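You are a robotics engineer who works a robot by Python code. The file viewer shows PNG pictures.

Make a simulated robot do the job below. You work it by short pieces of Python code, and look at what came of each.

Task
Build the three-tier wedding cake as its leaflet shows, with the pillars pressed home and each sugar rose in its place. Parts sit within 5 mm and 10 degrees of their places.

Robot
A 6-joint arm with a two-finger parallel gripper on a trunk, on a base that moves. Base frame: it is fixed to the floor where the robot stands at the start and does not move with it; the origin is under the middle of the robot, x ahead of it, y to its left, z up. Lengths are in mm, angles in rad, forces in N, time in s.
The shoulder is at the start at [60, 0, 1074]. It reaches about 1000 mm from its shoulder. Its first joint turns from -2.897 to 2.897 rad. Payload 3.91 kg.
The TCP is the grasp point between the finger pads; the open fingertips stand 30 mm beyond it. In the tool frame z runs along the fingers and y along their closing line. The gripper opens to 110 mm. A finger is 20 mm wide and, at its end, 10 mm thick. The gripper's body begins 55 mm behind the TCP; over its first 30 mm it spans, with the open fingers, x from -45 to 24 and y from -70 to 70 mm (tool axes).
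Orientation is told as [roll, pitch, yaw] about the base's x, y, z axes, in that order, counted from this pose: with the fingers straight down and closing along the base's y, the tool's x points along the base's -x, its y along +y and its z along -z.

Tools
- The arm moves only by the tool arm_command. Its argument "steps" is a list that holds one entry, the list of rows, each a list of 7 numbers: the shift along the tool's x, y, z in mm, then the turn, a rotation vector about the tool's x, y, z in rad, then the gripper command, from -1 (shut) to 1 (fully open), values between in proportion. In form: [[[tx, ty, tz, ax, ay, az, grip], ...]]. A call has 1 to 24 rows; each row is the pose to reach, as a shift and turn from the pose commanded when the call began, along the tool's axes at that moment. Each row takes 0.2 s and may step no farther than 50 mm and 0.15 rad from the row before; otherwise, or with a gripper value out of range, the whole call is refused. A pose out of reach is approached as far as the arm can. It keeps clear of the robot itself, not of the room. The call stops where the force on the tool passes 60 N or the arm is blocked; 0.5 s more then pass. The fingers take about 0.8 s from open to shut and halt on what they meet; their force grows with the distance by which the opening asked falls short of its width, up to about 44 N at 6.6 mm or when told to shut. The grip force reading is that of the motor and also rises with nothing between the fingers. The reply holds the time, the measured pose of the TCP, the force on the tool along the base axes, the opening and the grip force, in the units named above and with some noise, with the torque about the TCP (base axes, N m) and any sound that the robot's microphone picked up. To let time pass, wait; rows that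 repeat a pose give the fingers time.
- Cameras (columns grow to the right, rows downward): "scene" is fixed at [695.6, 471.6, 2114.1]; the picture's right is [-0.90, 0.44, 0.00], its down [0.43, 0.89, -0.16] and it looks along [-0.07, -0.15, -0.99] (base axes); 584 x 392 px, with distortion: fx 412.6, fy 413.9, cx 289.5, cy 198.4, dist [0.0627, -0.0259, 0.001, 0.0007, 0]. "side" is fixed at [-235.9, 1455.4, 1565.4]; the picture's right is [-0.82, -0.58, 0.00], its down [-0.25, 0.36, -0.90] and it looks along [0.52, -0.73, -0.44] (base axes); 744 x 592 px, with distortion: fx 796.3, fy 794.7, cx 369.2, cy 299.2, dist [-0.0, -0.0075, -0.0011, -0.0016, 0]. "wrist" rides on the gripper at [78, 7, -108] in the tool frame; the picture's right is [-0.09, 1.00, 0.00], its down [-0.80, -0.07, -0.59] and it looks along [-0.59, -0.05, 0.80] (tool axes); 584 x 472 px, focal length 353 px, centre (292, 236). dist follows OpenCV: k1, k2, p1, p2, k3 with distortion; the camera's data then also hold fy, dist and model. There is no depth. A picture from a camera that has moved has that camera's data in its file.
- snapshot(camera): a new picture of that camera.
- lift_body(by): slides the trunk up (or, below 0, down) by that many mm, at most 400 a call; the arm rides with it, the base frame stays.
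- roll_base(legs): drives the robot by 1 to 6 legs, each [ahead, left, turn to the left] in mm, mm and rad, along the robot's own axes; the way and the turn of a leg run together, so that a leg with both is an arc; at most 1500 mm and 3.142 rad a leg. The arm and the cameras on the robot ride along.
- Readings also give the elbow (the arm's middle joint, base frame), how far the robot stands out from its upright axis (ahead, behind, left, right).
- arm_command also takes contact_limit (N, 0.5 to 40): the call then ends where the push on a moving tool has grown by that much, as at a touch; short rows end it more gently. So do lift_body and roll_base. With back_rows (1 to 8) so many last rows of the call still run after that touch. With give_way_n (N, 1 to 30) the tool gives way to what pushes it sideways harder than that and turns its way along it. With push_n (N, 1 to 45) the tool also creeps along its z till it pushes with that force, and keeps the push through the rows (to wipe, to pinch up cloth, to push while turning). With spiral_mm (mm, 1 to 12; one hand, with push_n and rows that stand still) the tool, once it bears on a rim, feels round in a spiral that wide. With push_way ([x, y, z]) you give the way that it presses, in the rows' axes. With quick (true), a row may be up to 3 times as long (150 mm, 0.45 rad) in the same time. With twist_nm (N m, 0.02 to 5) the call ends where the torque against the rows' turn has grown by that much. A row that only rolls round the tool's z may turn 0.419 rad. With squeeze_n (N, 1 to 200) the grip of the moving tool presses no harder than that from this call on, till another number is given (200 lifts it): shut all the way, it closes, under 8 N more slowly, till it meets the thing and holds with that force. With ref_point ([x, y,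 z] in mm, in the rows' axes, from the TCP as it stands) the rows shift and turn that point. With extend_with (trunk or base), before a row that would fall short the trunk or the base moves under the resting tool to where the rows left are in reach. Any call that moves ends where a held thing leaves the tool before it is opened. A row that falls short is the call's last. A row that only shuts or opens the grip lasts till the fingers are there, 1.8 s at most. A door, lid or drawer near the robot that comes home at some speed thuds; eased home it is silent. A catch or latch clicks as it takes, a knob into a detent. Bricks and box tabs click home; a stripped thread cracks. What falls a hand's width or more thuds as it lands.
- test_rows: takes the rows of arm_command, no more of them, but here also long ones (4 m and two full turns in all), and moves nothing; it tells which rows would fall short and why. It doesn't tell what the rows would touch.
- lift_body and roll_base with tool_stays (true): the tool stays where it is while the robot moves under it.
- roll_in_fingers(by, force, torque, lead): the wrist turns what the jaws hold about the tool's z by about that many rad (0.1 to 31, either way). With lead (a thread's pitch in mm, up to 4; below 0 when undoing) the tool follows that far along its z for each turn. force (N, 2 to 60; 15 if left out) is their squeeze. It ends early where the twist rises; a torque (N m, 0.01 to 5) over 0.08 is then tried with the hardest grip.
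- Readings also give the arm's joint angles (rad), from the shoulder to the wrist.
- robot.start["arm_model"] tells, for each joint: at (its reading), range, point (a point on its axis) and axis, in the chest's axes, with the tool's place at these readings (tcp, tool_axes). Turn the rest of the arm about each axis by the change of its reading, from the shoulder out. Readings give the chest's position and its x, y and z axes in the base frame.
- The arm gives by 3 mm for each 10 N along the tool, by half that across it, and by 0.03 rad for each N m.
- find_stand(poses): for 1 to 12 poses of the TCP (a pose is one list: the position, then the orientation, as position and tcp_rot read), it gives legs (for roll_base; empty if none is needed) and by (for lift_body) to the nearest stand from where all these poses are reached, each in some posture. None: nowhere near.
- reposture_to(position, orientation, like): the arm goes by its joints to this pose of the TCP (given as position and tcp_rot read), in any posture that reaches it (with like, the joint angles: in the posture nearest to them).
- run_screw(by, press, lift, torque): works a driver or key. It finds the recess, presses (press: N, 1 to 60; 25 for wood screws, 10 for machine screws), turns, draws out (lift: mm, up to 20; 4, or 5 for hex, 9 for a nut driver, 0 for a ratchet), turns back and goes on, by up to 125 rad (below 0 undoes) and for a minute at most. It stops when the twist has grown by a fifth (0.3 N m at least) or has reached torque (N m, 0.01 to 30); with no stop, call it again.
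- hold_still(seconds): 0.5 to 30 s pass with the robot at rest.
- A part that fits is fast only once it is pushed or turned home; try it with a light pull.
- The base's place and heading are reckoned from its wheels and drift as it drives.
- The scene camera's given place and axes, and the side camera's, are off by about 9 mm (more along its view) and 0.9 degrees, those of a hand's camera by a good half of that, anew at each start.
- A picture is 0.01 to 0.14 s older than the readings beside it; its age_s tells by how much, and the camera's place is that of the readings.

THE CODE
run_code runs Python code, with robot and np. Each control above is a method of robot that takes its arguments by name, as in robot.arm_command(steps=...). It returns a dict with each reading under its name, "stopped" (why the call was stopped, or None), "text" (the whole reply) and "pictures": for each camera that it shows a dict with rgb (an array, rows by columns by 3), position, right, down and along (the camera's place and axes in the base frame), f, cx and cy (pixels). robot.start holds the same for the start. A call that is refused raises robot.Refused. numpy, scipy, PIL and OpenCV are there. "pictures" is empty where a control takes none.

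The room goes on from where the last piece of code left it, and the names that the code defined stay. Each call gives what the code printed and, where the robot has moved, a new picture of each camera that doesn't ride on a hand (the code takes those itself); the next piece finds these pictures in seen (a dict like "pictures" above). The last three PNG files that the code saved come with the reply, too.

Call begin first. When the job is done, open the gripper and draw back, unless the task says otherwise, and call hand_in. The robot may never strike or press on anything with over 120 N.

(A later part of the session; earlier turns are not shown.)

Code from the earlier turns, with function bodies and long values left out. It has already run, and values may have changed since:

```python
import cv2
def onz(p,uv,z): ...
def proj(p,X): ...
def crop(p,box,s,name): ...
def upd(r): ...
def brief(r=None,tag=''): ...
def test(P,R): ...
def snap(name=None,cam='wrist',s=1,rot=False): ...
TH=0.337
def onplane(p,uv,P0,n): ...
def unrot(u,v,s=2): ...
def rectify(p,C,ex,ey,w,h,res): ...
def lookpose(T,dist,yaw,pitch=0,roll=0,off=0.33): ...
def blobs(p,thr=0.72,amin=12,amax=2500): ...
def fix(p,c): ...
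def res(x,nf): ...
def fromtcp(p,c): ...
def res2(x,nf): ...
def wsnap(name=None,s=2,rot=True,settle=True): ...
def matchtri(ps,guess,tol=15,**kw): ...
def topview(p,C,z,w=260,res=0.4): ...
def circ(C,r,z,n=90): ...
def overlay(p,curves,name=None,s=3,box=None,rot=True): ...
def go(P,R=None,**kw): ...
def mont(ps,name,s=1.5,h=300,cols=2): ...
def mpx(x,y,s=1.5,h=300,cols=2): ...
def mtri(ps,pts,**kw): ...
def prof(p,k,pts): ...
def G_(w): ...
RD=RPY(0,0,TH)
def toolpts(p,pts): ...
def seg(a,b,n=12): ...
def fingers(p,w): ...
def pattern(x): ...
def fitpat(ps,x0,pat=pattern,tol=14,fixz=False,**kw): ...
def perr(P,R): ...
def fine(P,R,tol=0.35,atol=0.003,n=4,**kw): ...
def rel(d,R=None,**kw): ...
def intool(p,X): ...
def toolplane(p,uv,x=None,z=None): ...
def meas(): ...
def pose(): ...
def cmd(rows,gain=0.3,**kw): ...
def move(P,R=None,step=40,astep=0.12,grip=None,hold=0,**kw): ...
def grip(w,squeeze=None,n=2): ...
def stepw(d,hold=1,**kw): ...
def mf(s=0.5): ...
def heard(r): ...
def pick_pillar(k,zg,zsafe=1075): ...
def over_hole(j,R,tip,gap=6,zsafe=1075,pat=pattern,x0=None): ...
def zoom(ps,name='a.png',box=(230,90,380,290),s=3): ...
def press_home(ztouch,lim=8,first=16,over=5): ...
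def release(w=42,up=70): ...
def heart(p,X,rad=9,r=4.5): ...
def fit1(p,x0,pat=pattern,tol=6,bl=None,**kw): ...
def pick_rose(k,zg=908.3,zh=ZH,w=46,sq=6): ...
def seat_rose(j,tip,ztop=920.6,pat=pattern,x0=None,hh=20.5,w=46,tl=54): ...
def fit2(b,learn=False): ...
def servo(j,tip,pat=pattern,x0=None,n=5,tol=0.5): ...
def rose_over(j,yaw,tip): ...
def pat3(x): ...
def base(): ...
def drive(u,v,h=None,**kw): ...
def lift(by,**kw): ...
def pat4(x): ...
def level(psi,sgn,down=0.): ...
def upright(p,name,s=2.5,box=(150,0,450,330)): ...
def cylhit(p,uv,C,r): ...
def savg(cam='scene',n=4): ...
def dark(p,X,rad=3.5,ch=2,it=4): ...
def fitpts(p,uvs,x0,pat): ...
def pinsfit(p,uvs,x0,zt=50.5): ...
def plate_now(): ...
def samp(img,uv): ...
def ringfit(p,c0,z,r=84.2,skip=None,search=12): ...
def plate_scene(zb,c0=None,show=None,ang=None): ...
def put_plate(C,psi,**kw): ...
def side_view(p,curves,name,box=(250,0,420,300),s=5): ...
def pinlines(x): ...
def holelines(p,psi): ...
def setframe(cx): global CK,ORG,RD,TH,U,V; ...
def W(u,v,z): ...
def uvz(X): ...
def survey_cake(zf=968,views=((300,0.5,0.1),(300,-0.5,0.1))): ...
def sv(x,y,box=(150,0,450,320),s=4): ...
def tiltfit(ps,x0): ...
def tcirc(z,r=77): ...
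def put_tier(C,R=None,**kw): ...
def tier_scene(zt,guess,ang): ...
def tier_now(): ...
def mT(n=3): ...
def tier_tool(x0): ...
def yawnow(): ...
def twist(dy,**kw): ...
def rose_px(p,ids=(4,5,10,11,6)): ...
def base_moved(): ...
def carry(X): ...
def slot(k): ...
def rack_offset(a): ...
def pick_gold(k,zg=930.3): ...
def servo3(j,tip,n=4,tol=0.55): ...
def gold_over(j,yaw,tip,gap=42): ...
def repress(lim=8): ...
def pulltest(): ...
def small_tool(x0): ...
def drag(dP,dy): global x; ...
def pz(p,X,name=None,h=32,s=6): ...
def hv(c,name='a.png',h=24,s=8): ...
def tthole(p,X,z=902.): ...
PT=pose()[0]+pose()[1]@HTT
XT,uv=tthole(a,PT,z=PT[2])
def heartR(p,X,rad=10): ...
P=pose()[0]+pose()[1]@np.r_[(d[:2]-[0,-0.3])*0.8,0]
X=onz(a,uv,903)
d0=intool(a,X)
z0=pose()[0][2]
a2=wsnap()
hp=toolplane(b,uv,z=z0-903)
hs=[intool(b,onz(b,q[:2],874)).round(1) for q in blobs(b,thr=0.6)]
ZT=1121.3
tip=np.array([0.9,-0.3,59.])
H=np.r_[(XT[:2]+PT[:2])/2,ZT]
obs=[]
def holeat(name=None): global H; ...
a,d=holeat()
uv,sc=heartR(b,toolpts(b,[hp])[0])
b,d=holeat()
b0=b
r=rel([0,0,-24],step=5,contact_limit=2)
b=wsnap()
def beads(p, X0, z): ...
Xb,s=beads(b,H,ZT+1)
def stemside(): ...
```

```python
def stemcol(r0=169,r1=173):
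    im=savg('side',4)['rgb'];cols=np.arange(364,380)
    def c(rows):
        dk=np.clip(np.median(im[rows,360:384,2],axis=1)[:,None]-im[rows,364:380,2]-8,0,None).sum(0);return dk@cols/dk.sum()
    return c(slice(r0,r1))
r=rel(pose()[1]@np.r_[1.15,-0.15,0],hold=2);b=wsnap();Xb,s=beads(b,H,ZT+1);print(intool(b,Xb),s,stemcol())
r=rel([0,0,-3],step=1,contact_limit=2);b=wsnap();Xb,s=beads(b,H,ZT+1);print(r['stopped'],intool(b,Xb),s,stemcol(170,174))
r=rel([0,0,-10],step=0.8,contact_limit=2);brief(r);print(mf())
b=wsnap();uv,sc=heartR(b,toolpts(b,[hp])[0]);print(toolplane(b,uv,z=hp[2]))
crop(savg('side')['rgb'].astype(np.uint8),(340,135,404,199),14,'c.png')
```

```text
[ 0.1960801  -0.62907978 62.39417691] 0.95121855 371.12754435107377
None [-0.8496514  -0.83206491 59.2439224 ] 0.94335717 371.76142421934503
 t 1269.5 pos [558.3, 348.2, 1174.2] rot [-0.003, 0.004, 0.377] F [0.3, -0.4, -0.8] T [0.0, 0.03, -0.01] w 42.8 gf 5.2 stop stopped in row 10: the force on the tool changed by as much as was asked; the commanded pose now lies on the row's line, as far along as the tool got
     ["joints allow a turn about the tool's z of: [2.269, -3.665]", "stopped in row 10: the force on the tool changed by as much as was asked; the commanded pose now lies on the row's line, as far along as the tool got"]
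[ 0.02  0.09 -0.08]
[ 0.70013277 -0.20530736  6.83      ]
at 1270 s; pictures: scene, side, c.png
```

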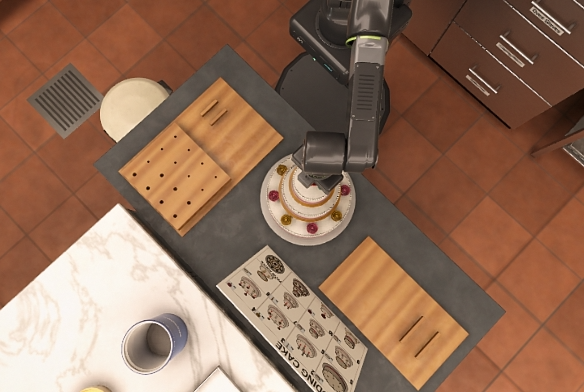

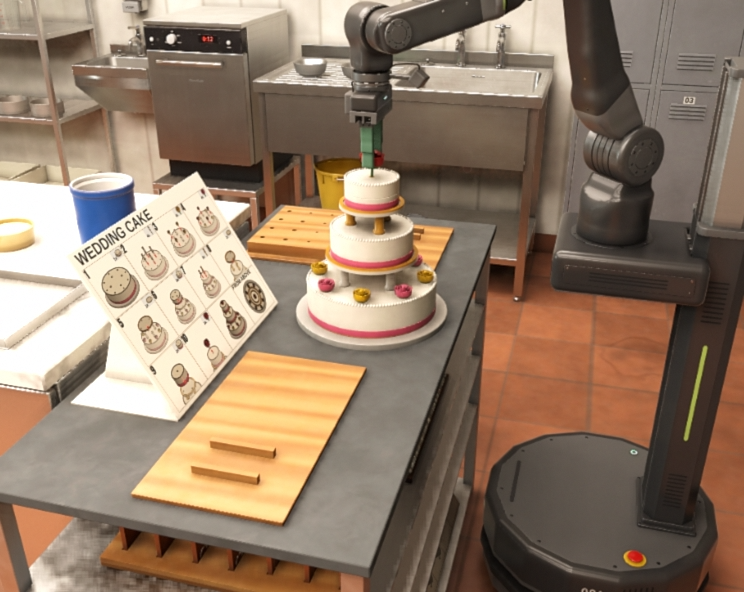

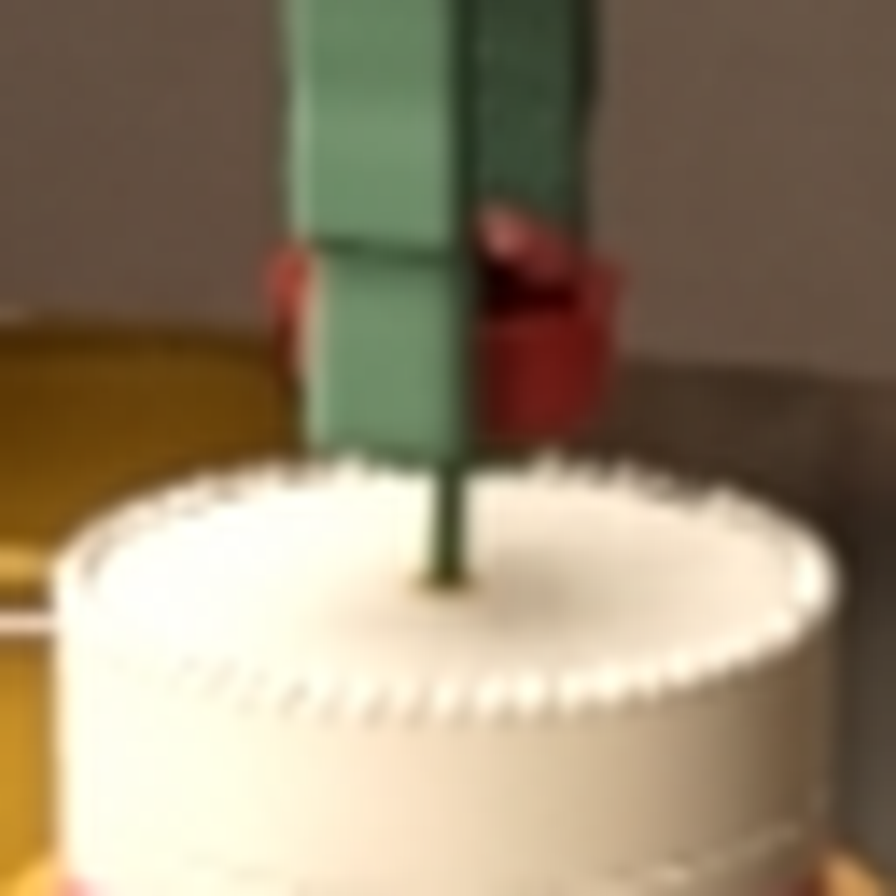

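```python
Xb,s=beads(b,H,ZT+1);d=intool(b,Xb);print(d,s,stemcol(171,175))
r=rel(pose()[1]@np.r_[-0.6,-0.4,-0.3],hold=2);b=wsnap();Xb,s=beads(b,H,ZT+1);print(intool(b,Xb),s,stemcol(171,175),r.get('mean force'))
r=rel([0,0,-12],step=0.8,contact_limit=2.5);brief(r);print(mf())
b=wsnap();uv,sc=heartR(b,toolpts(b,[hp])[0]);print(toolplane(b,uv,z=hp[2]))
crop(savg('side')['rgb'].astype(np.uint8),(340,135,404,199),14,'c.png')
```

```text
[-0.51755917 -0.69744614 52.90068334] 0.90985435 371.73131741140213
[ 0.51719204 -0.59005178 53.86366957] 0.9180689 371.06572850523423 [0.27, 0.04, -0.09]
 t 1274.8 pos [559.2, 346.2, 1163.4] rot [-0.003, 0.002, 0.377] F [-0.2, 0.2, -0.7] T [0.01, 0.01, 0.02] w 42.8 gf 5.6 stop None
     ["joints allow a turn about the tool's z of: [2.269, -3.665]"]
[-0.26  0.42 -0.1 ]
[ 0.57744901 -0.21220298  6.83      ]
at 1276 s; pictures: scene, side, c.png
```

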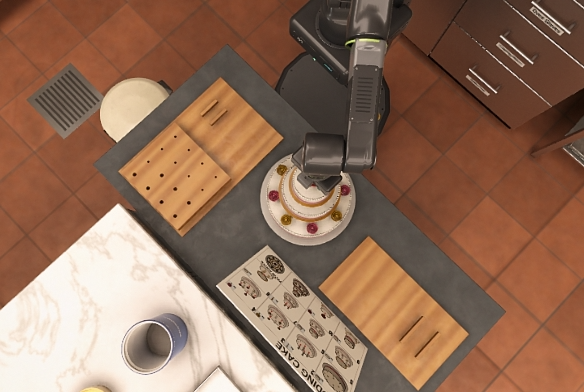

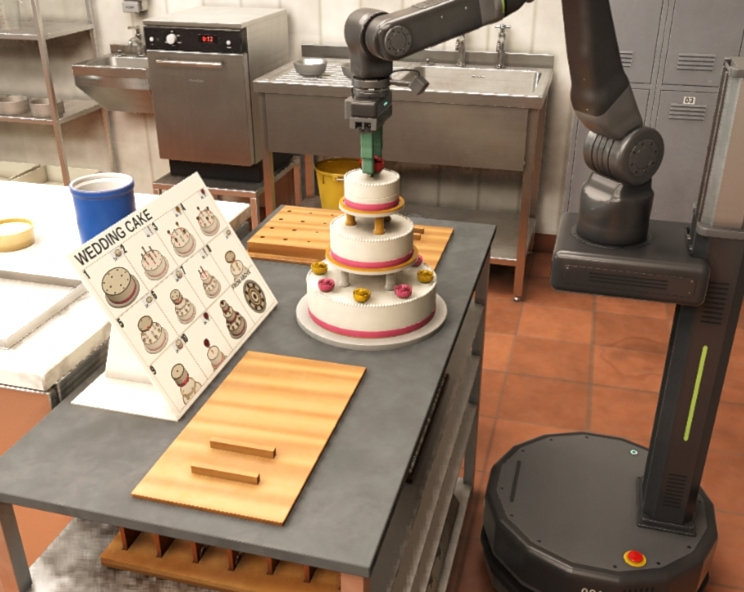

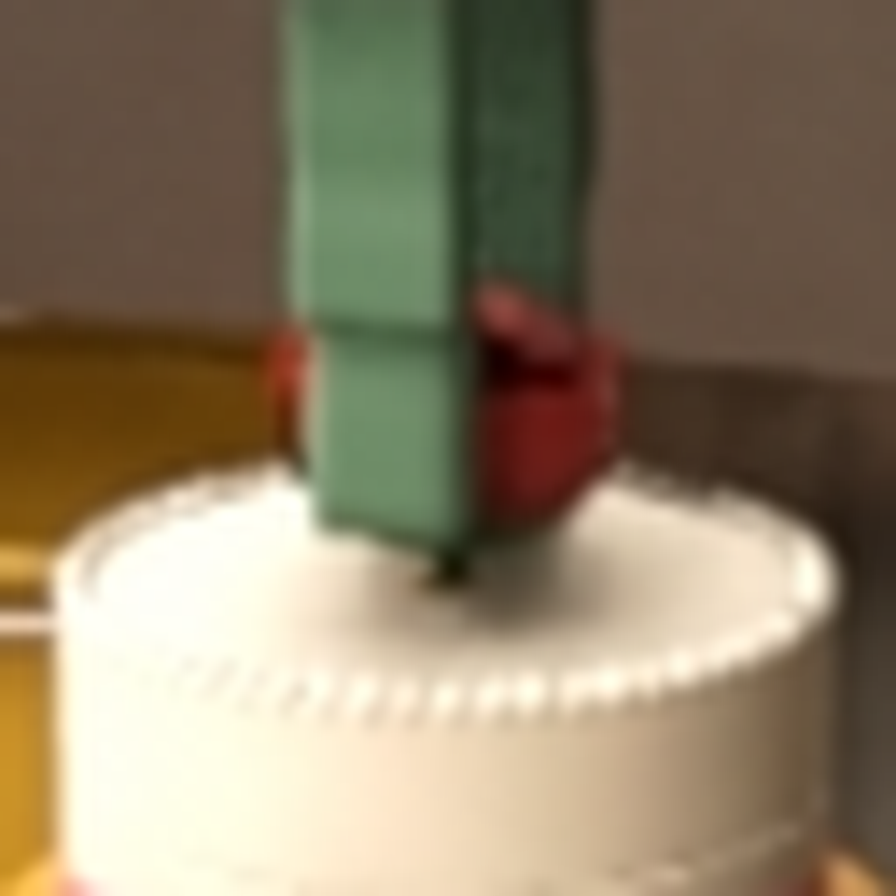

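```python
r=rel([0,0,-11],step=0.7,contact_limit=3);brief(r);print(mf())
b=wsnap();uv,sc=heartR(b,toolpts(b,[hp])[0]);print(toolplane(b,uv,z=hp[2]),pose()[0])
crop(savg('side')['rgb'].astype(np.uint8),(340,135,404,199),14,'c.png')
```

```text
t 1279.4 pos [558.7, 347.5, 1156.0] rot [-0.003, 0.002, 0.377] F [1.0, 0.4, -0.4] T [0.03, -0.03, -0.02] w 42.8 gf 5.4 stop stopped in row 15: the force on the tool changed by as much as was asked; the commanded pose now lies on the row's line, as far along as the tool got
     ["joints allow a turn about the tool's z of: [2.269, -3.665]", "stopped in row 15: the force on the tool changed by as much as was asked; the commanded pose now lies on the row's line, as far along as the tool got"]
[ 0.56  0.11 -0.32]
[ 0.33170318 -0.22601548  6.83      ] [ 558.7  347.5 1156. ]
at 1280 s; pictures: scene, side, c.png
```

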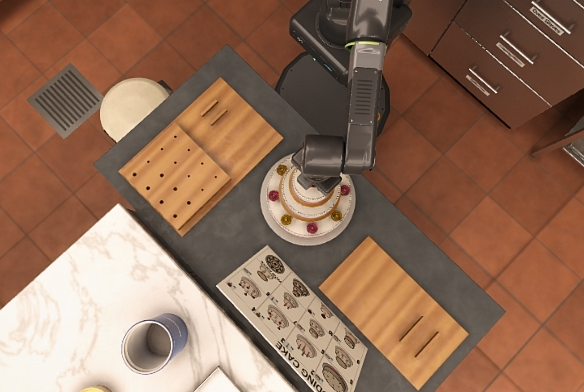

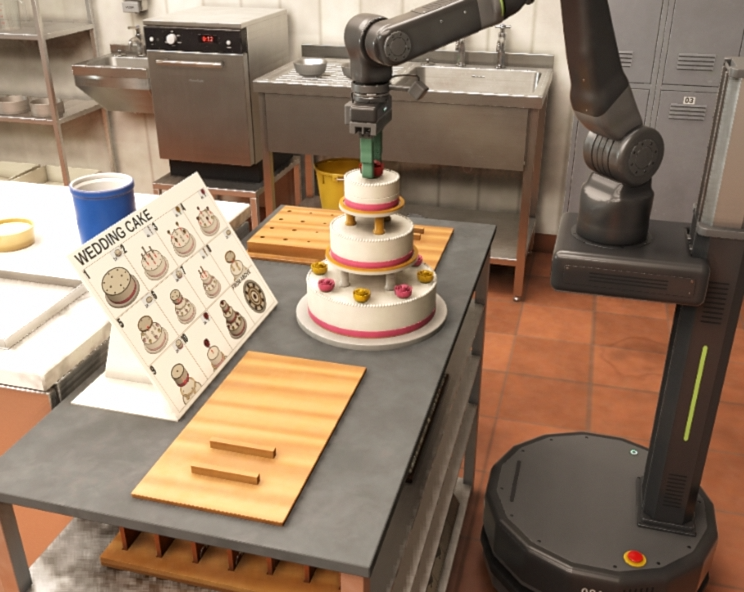

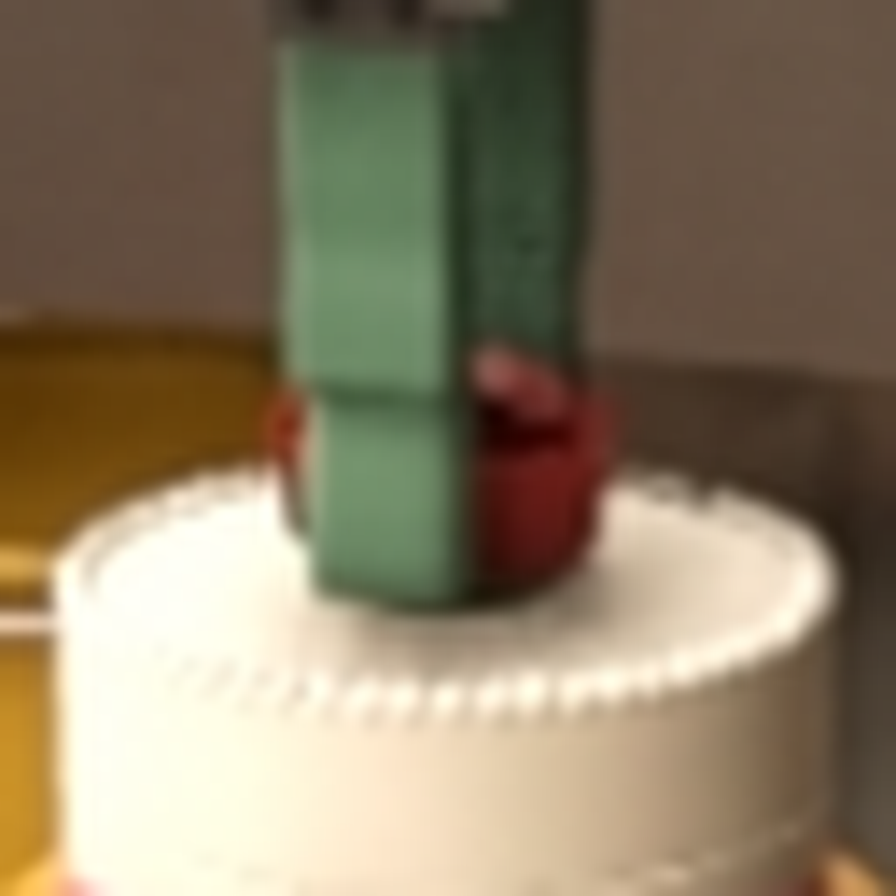

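```python
r=grip(64,squeeze=20,n=3);print(r['gripper_width'],heard(r))
r=rel([0,0,15],step=5,contact_limit=3);print(r['stopped']);r=rel([0,0,60],step=15,grip=1.0,hold=1);print(heard(r))
a=wsnap('a');Xh=np.r_[H[:2],ZT+29];uv,sc=heartR(a,Xh);print(uvz(onz(a,uv,ZT+29)),uvz(H),sc)
go(W(600,-150,1260),RD,hold=1)
crop(savg('side')['rgb'].astype(np.uint8),(285,145,460,360),5,'c.png')
crop(savg('scene')['rgb'].astype(np.uint8),(250,135,370,255),8,'b.png')
```

```text
63.7 []
None
[]
[ 634.9  118.5 1150.3] [ 635.4  118.3 1121.3] 83.00640476967858
at 1287 s; pictures: scene, side, a.png, c.png, b.png
```

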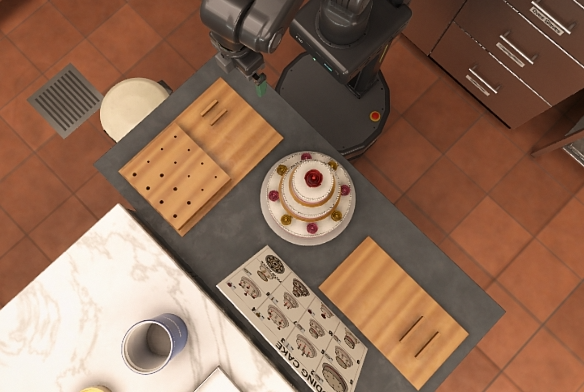

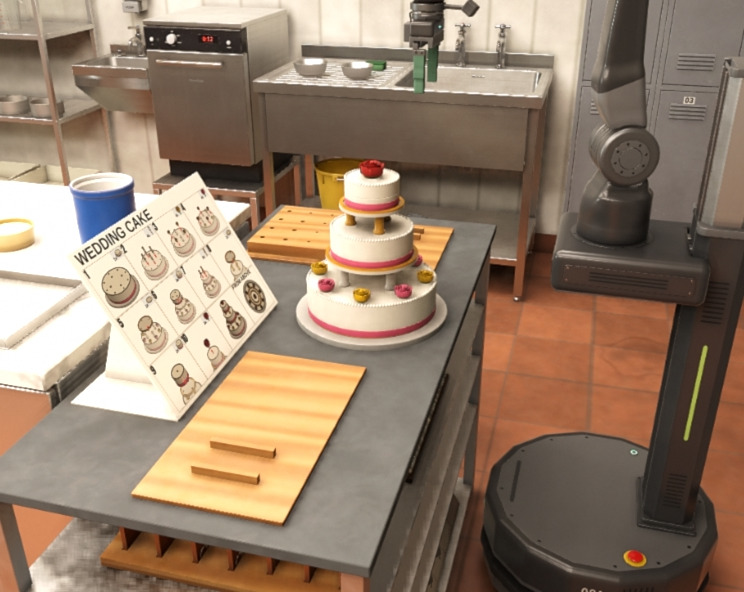

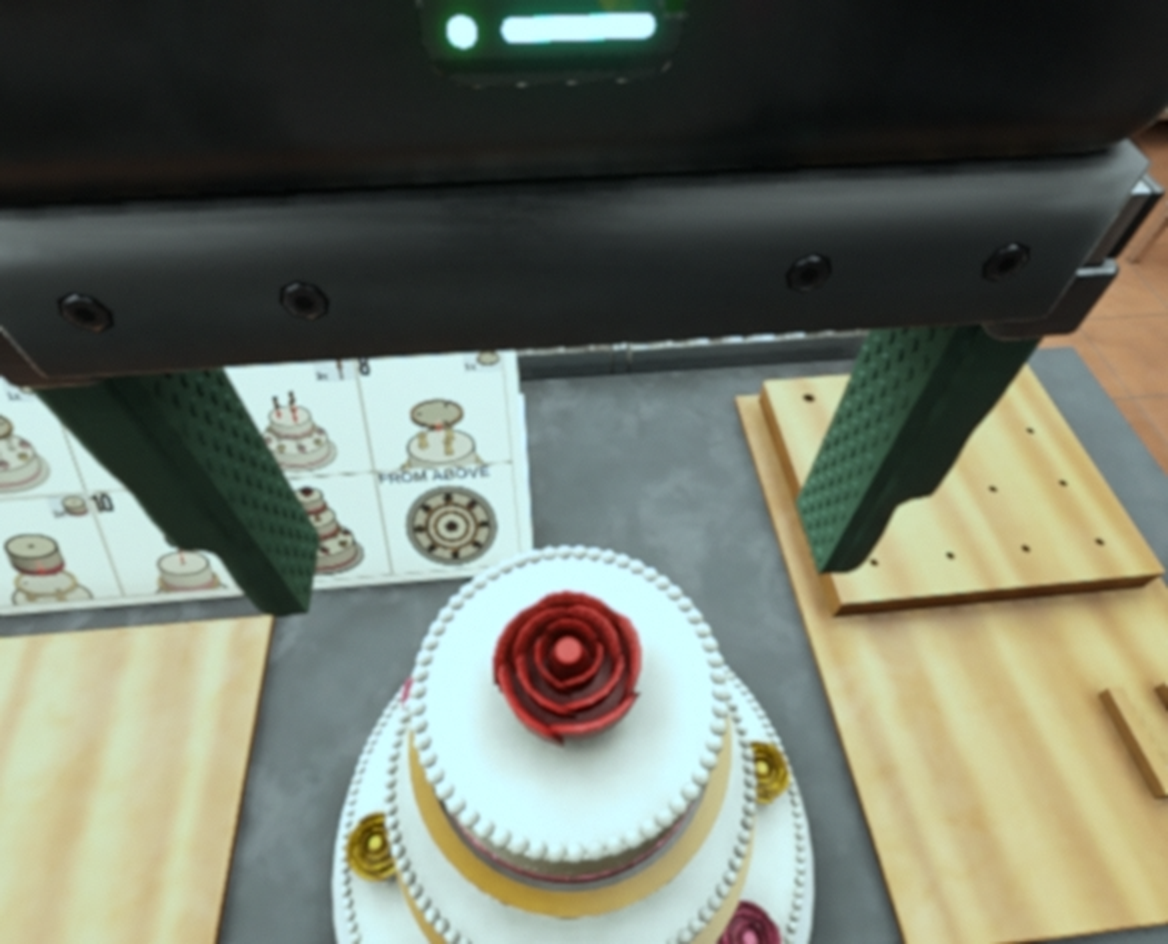

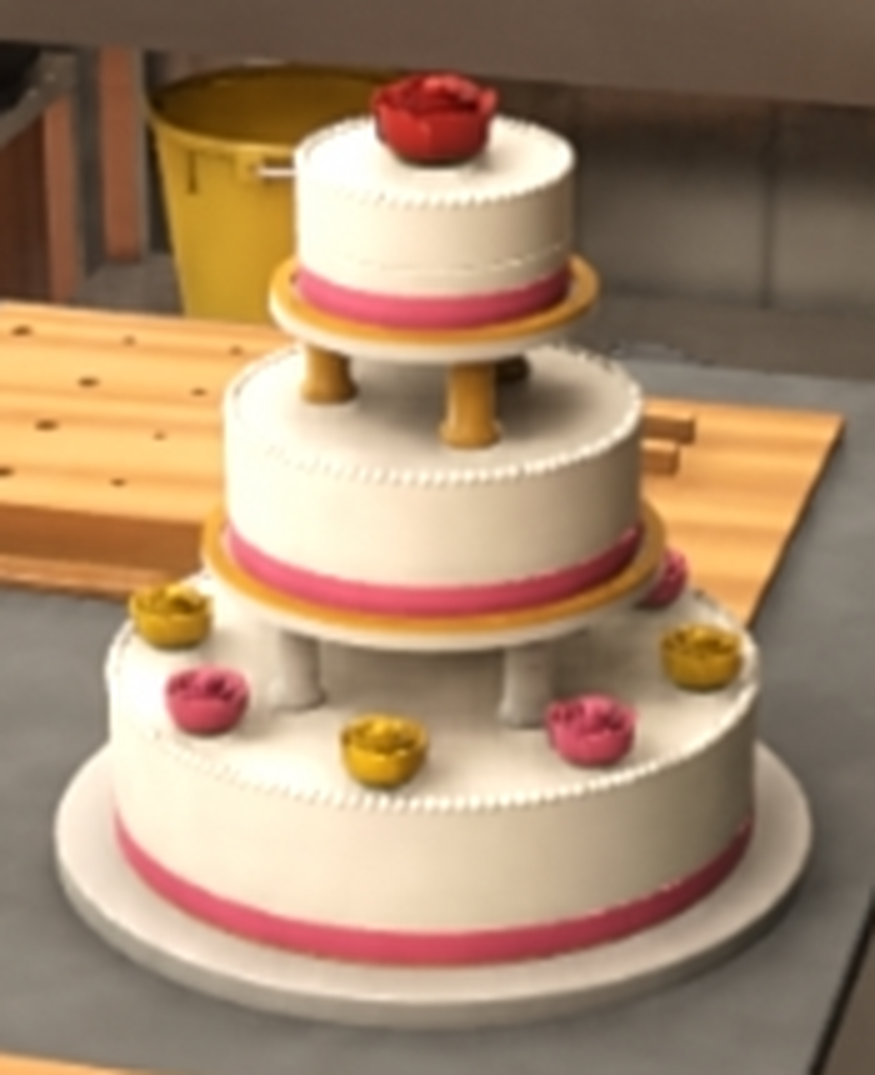

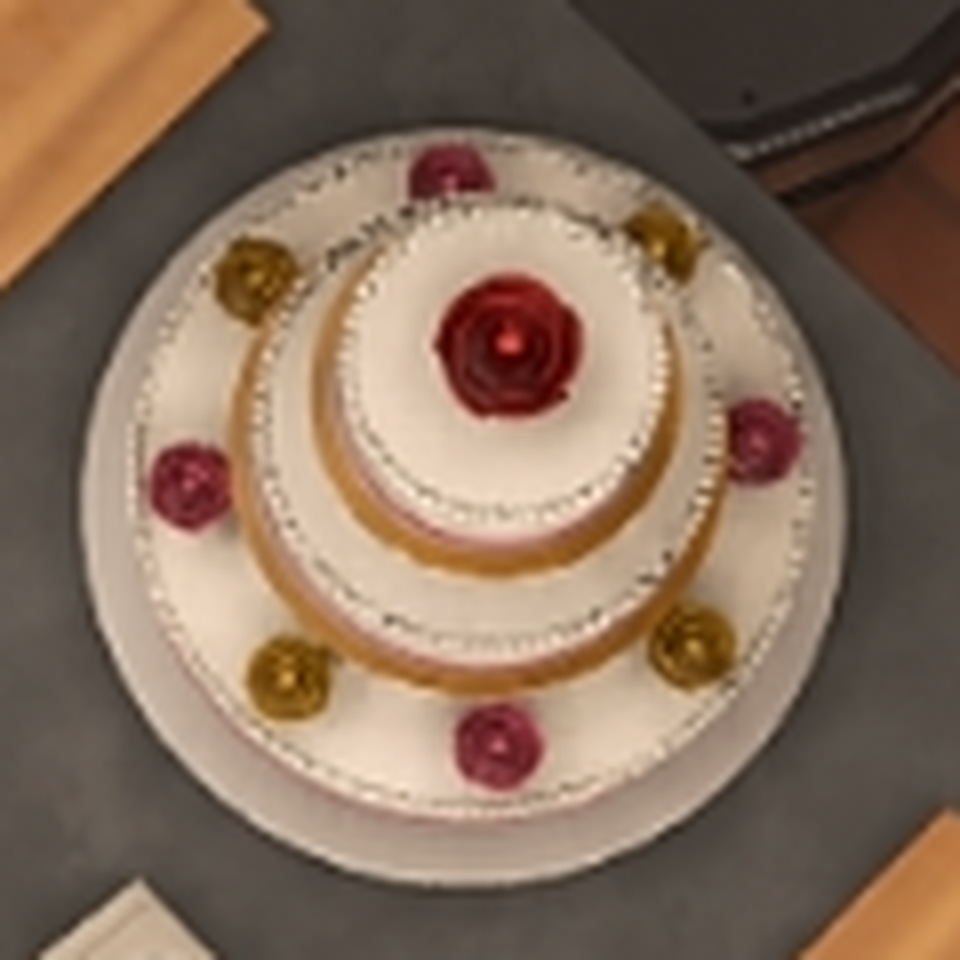

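```python
P,R=lookpose(W(636,118,1030),400,TH+np.radians(80),pitch=-0.55,off=0.42);print(uvz(P),test(P,R))
assert uvz(P)[1]<-90 and P[2]>1080
go(P,R,step=30,hold=1);wsnap('a')
go(W(620,-140,1270),RD,step=30)
P,R=lookpose(W(900,350,980),330,TH,pitch=-0.25,off=0.42);print(uvz(P),test(P,R))
go(np.r_[P[:2],1270],RD,step=35);go(np.r_[P[:2],max(P[2],1180)],R,step=25,hold=1);wsnap('b',s=2.5)
```

```text
[ 591.2  -84.3 1204.8] every row is in reach
Traceback (most recent call last):
  File "code131", line 2, in <module>
    assert uvz(P)[1]<-90 and P[2]>1080
           ^^^^^^^^^^^^^^^^^^^^^^^^^^^
AssertionError
at 1287 s; pictures: scene, side
```

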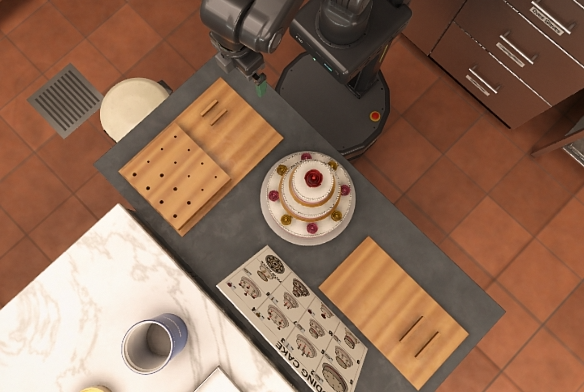

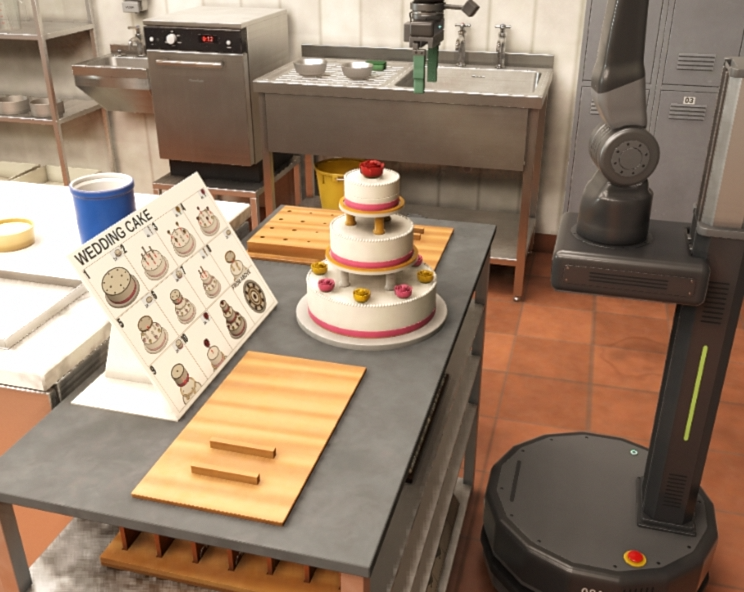

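```python
P=W(585,-125,1175);print(test(P,R))
go(P,R,step=25,hold=1);wsnap('a')
go(W(580,-150,1260),RD,step=30)
go(W(540,-190,1270),RD,step=30,grip=1.0,hold=1);print(mf(3));brief()
crop(savg('side')['rgb'].astype(np.uint8),(60,160,460,420),3,'c.png')
```

```text
every row is in reach
[-0.09 -0.06  0.05]
 t 1297.4 pos [583.5, 23.8, 1269.5] rot [-0.003, -0.001, 0.369] F [0.5, 0.4, -0.3] T [-0.01, -0.02, 0.0] w 109.7 gf 0.1 stop None
     ['mean force: [-0.09, -0.06, 0.05]']
at 1297 s; pictures: scene, side, a.png, c.png
```

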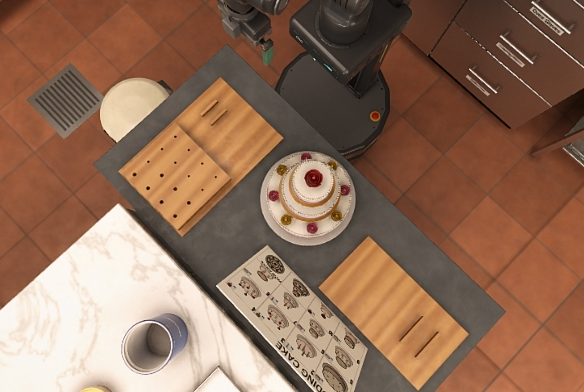

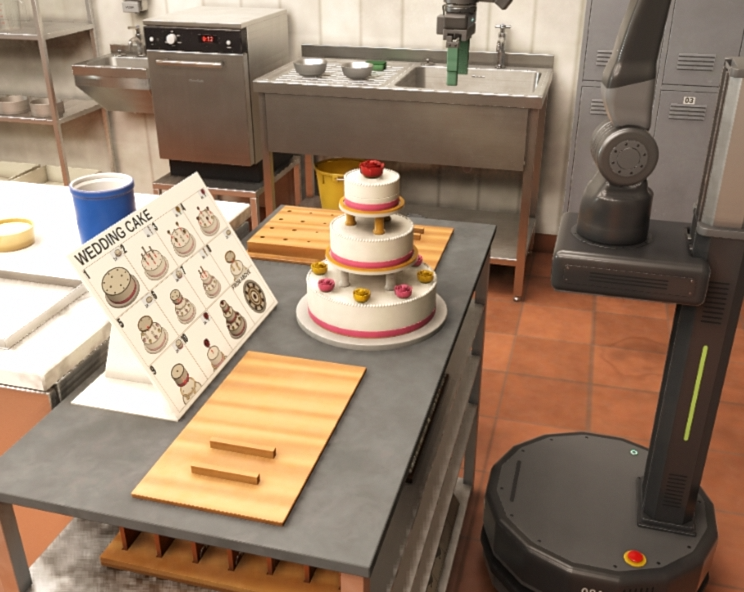

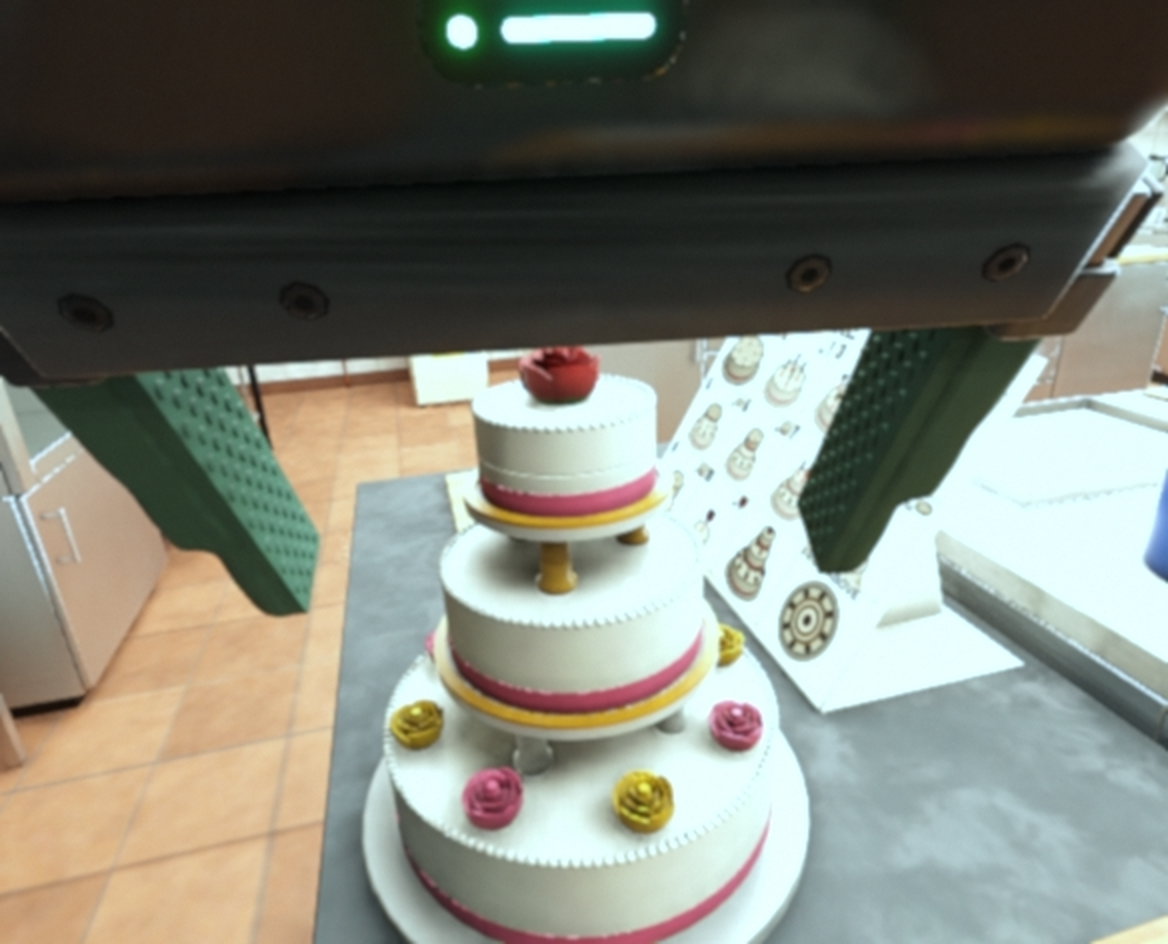

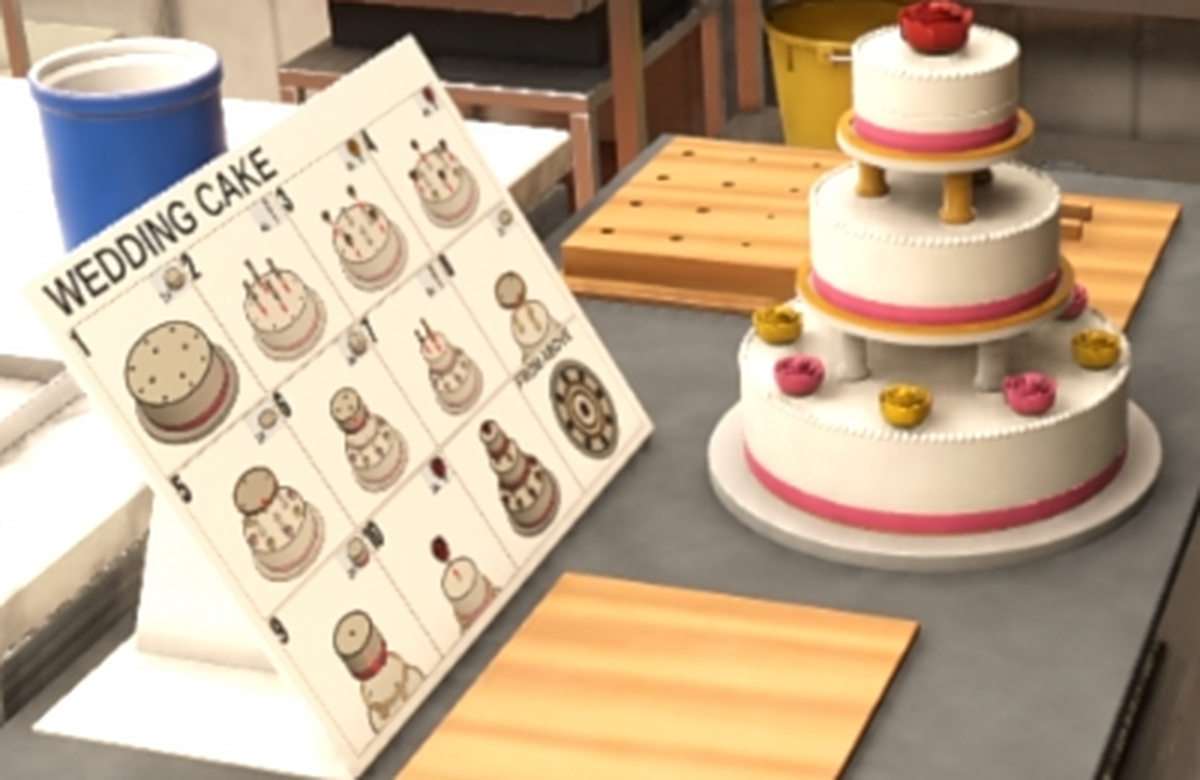

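Request:
hand_in()

```text
Handed in.
```

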